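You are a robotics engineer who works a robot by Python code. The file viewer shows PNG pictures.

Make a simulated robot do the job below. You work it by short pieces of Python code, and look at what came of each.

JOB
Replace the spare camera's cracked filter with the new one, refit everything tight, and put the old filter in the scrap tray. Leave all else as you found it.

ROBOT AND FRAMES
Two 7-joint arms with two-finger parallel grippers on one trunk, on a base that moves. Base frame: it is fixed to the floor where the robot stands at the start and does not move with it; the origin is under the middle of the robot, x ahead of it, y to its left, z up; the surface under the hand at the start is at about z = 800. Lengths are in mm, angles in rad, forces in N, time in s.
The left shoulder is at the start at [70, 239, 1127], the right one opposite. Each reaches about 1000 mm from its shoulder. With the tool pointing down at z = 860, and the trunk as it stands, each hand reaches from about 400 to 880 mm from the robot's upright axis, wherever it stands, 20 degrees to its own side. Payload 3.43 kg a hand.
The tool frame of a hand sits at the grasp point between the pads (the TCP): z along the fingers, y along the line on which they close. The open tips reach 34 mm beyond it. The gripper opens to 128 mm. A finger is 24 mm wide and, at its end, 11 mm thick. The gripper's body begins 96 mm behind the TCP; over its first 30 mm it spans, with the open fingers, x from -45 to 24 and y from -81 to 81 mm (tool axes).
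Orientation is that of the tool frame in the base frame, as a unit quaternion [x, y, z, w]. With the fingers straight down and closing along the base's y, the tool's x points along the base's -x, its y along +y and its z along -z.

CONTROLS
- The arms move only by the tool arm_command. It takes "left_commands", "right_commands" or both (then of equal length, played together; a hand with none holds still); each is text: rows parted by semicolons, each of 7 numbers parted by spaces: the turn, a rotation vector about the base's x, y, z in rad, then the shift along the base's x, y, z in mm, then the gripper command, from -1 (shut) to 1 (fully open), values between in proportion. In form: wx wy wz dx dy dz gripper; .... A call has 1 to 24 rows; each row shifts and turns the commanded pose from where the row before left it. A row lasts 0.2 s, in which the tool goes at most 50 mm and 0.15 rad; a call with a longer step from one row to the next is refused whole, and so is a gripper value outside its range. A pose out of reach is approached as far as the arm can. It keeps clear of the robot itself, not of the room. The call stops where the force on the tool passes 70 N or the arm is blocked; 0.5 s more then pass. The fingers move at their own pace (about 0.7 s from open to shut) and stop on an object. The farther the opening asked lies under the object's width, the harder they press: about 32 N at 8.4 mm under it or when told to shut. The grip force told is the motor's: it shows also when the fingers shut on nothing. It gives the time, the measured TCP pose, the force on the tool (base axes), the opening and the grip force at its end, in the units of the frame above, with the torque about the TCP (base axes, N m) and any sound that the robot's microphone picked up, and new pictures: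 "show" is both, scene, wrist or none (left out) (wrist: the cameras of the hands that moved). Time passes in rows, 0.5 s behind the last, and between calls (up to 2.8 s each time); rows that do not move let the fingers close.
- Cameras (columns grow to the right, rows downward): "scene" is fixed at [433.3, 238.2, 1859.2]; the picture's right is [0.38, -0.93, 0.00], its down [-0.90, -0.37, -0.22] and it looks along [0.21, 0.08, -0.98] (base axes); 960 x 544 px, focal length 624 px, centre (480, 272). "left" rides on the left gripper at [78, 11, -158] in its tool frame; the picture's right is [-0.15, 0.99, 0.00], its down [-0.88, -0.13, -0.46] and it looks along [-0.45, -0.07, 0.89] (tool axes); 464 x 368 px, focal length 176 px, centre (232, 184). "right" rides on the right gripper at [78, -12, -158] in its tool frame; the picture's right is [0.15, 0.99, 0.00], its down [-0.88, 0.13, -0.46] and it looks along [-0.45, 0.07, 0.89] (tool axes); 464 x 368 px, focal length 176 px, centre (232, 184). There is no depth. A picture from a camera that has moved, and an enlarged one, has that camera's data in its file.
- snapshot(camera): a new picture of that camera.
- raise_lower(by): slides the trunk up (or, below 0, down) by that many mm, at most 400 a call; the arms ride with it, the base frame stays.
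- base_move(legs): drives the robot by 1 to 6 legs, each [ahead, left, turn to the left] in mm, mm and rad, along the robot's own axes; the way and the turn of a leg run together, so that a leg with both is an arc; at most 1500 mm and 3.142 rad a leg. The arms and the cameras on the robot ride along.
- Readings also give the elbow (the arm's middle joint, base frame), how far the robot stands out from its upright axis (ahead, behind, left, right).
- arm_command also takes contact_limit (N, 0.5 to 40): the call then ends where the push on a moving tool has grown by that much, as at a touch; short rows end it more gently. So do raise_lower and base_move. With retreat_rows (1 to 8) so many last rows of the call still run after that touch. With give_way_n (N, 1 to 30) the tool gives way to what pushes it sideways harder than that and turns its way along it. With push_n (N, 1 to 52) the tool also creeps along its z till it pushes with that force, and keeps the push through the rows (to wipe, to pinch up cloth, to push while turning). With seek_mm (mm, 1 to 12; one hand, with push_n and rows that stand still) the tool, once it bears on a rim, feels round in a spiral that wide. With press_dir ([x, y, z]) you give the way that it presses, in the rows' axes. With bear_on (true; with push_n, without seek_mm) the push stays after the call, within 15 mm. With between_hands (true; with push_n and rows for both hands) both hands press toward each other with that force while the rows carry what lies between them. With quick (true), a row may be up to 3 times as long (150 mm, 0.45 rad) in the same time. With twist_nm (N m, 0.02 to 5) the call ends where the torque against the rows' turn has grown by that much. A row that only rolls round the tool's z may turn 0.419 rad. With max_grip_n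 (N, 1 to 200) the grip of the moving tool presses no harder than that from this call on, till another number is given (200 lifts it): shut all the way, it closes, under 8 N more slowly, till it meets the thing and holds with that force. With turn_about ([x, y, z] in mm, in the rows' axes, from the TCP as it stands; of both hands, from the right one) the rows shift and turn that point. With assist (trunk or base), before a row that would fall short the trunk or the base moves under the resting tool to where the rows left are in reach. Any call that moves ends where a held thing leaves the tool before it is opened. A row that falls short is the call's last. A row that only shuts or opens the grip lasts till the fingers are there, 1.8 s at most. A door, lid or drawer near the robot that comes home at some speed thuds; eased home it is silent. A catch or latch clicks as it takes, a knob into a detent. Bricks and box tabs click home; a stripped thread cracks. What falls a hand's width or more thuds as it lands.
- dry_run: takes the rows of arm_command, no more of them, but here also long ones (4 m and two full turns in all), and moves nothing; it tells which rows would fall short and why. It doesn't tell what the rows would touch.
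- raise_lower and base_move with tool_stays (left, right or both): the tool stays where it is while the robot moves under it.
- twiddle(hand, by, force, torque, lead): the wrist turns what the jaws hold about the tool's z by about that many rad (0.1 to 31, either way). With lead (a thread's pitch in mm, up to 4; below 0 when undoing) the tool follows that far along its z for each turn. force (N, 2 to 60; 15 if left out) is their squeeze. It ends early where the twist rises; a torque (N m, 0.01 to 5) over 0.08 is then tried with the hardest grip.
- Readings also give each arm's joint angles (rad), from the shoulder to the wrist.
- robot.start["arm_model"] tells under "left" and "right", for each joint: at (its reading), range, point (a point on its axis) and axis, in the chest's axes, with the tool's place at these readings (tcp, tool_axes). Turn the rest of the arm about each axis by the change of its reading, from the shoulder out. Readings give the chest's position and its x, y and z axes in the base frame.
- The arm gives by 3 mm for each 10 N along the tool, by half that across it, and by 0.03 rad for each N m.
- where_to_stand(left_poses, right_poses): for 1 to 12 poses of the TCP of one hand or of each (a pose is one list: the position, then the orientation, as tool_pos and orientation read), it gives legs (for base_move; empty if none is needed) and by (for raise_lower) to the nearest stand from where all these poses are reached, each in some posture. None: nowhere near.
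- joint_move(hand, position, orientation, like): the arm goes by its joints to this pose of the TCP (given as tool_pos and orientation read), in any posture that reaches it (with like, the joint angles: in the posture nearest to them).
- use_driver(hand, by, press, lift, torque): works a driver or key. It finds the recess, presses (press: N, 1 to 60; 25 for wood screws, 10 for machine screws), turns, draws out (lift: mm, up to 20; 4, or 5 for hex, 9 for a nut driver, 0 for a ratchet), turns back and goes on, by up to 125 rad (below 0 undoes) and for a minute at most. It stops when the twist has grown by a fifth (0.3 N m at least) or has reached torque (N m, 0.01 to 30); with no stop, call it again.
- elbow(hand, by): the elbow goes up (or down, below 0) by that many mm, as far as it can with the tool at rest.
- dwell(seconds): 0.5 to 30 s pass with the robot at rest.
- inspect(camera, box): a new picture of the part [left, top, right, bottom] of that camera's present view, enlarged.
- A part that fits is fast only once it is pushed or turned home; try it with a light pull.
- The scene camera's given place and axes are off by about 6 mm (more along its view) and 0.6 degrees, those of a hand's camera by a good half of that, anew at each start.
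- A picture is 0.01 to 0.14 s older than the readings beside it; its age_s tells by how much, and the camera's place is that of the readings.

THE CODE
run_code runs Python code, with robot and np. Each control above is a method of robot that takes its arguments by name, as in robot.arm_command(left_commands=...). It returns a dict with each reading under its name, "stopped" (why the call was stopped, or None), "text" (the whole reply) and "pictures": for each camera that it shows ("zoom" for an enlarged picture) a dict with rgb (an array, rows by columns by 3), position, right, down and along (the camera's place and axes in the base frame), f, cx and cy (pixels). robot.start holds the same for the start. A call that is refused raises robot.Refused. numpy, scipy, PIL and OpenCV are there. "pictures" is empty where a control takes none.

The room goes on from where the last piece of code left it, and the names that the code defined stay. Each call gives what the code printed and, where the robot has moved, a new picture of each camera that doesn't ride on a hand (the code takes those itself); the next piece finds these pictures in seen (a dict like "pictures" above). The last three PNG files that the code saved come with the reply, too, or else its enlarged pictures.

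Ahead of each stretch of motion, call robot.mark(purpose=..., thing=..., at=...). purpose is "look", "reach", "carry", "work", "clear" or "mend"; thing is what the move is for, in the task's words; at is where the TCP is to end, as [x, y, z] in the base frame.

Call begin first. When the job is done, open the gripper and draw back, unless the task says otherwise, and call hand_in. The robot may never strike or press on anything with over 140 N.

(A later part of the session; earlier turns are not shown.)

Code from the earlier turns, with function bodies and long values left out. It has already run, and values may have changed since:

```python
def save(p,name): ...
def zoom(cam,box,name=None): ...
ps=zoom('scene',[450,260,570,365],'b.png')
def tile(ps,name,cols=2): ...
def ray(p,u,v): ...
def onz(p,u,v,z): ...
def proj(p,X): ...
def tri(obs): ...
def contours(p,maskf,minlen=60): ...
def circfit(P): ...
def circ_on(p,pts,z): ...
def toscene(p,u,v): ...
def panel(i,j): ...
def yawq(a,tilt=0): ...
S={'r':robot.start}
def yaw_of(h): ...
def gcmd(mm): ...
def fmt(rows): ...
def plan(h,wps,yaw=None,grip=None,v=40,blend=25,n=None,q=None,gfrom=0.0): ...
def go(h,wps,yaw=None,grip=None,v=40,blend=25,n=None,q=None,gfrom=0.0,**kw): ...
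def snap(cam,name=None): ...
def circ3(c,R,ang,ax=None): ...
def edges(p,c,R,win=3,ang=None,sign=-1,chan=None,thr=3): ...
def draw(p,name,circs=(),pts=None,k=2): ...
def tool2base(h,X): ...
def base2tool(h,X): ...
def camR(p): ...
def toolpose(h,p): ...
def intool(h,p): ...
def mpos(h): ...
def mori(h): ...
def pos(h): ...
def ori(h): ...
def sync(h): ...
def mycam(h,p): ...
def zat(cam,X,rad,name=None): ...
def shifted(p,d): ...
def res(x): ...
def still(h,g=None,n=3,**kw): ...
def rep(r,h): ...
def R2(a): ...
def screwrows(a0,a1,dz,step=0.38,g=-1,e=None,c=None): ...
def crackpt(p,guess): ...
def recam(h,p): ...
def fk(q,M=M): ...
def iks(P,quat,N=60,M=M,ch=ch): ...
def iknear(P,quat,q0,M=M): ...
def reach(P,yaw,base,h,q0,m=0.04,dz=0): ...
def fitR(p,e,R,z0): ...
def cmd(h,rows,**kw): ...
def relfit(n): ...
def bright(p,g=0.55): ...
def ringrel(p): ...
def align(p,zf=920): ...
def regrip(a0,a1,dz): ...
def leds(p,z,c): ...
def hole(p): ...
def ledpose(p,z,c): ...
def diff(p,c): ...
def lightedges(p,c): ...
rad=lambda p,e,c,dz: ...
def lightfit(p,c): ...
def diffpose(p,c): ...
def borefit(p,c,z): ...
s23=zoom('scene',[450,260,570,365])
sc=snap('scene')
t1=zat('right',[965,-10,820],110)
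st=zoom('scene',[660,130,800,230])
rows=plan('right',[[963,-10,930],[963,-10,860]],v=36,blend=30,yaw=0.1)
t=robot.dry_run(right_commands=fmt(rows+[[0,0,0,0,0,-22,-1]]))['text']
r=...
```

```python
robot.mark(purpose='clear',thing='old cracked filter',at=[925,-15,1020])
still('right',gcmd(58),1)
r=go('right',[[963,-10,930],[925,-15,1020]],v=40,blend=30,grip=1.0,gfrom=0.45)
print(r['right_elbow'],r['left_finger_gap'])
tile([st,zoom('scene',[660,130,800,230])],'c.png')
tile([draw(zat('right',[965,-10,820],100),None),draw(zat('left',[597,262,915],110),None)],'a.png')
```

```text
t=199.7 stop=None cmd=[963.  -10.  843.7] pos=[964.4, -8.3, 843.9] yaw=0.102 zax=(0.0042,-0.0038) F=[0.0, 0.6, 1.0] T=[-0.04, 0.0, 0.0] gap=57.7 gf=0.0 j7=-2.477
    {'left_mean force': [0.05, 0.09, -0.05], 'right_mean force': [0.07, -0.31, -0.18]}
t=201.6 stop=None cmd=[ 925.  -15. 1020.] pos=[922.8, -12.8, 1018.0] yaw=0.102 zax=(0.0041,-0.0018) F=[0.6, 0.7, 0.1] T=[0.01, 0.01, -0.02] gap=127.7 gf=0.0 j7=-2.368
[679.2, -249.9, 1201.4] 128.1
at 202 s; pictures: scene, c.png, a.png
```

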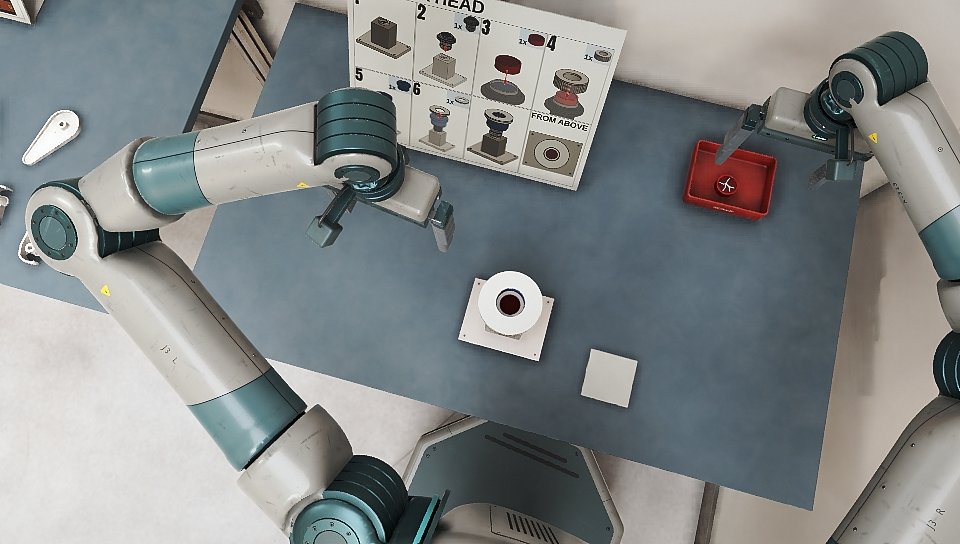

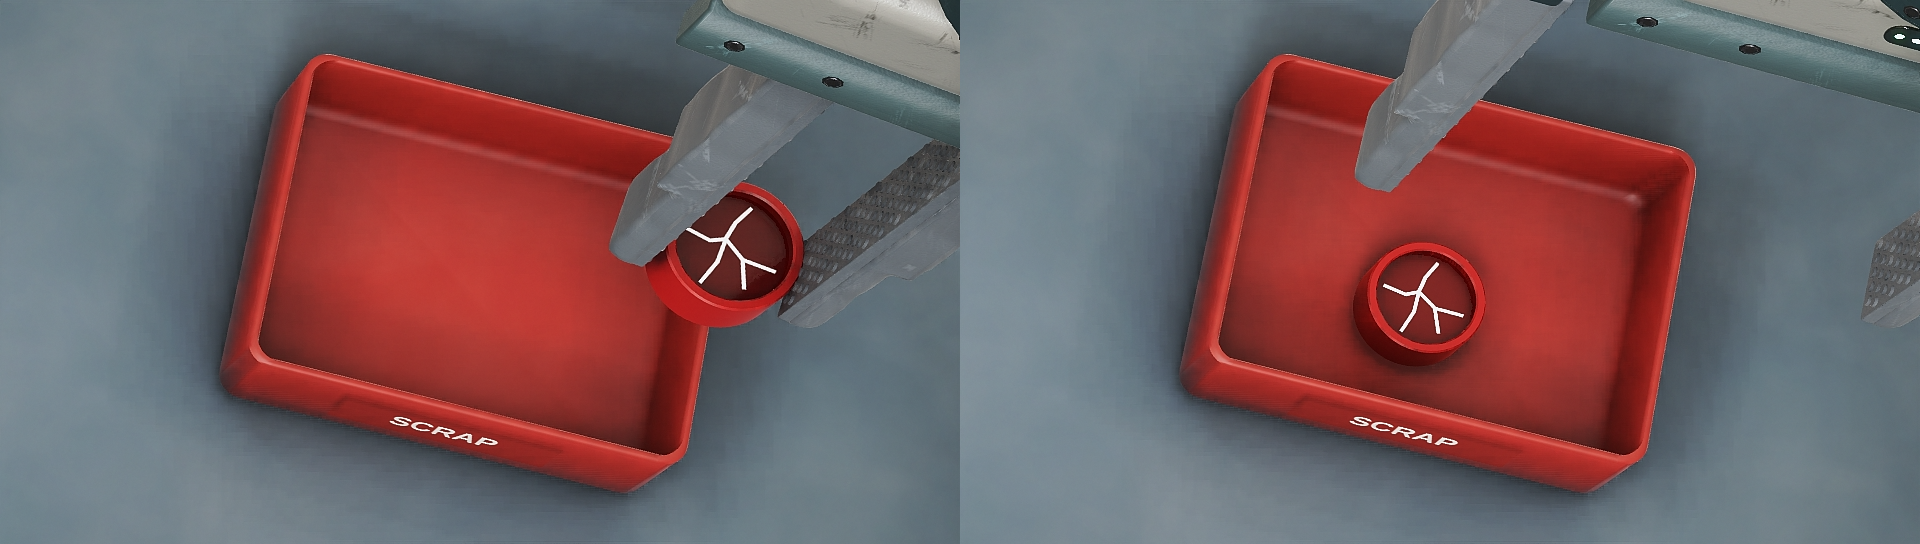

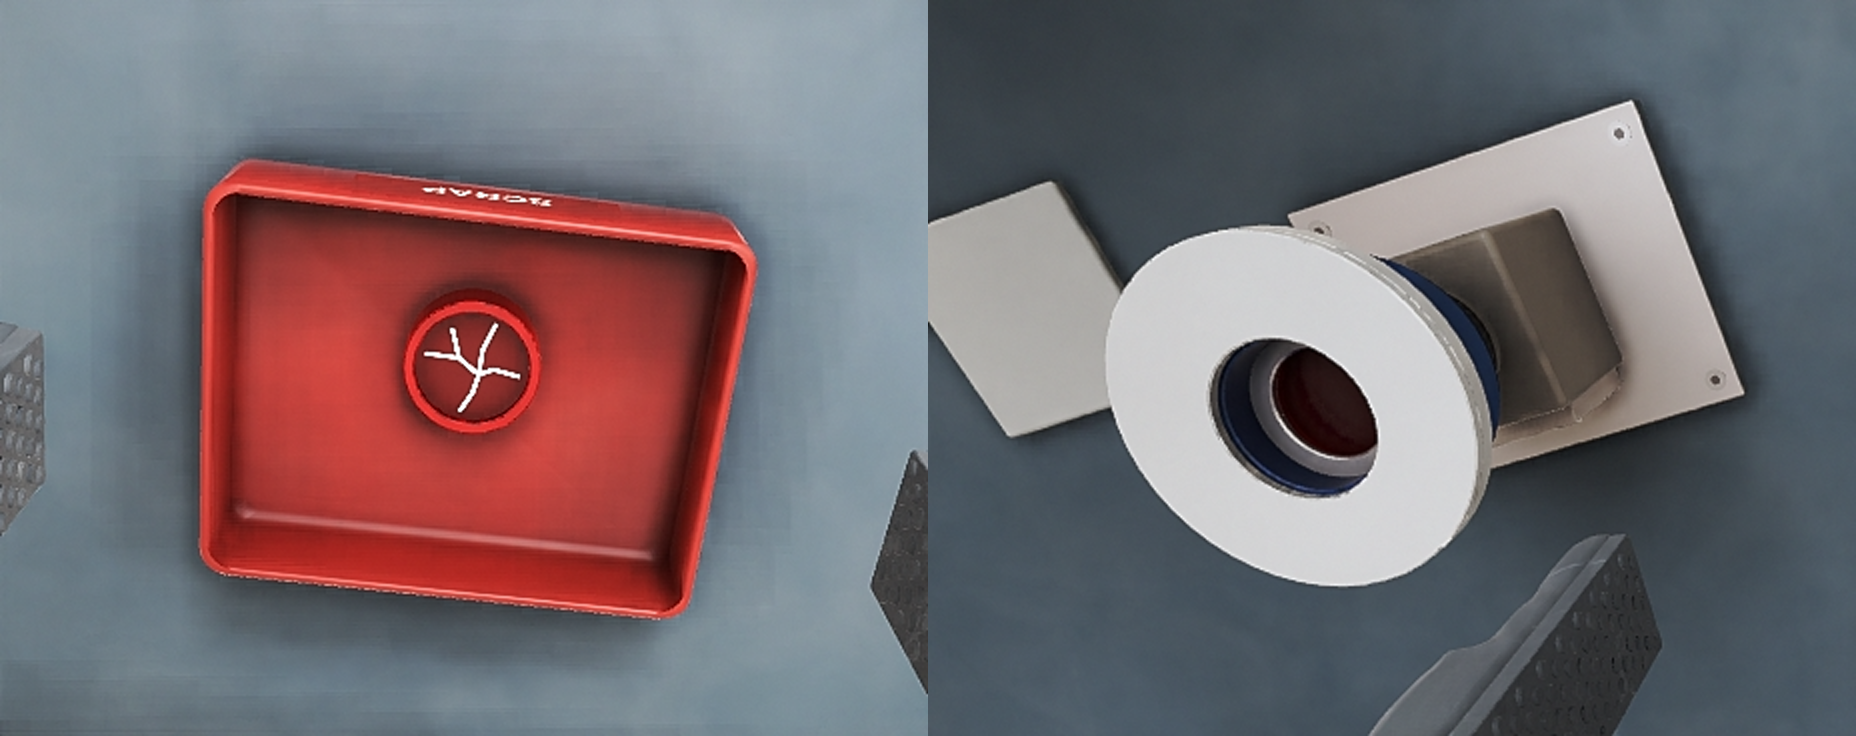

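Request:
hand_in()

```text
Handed in.
```

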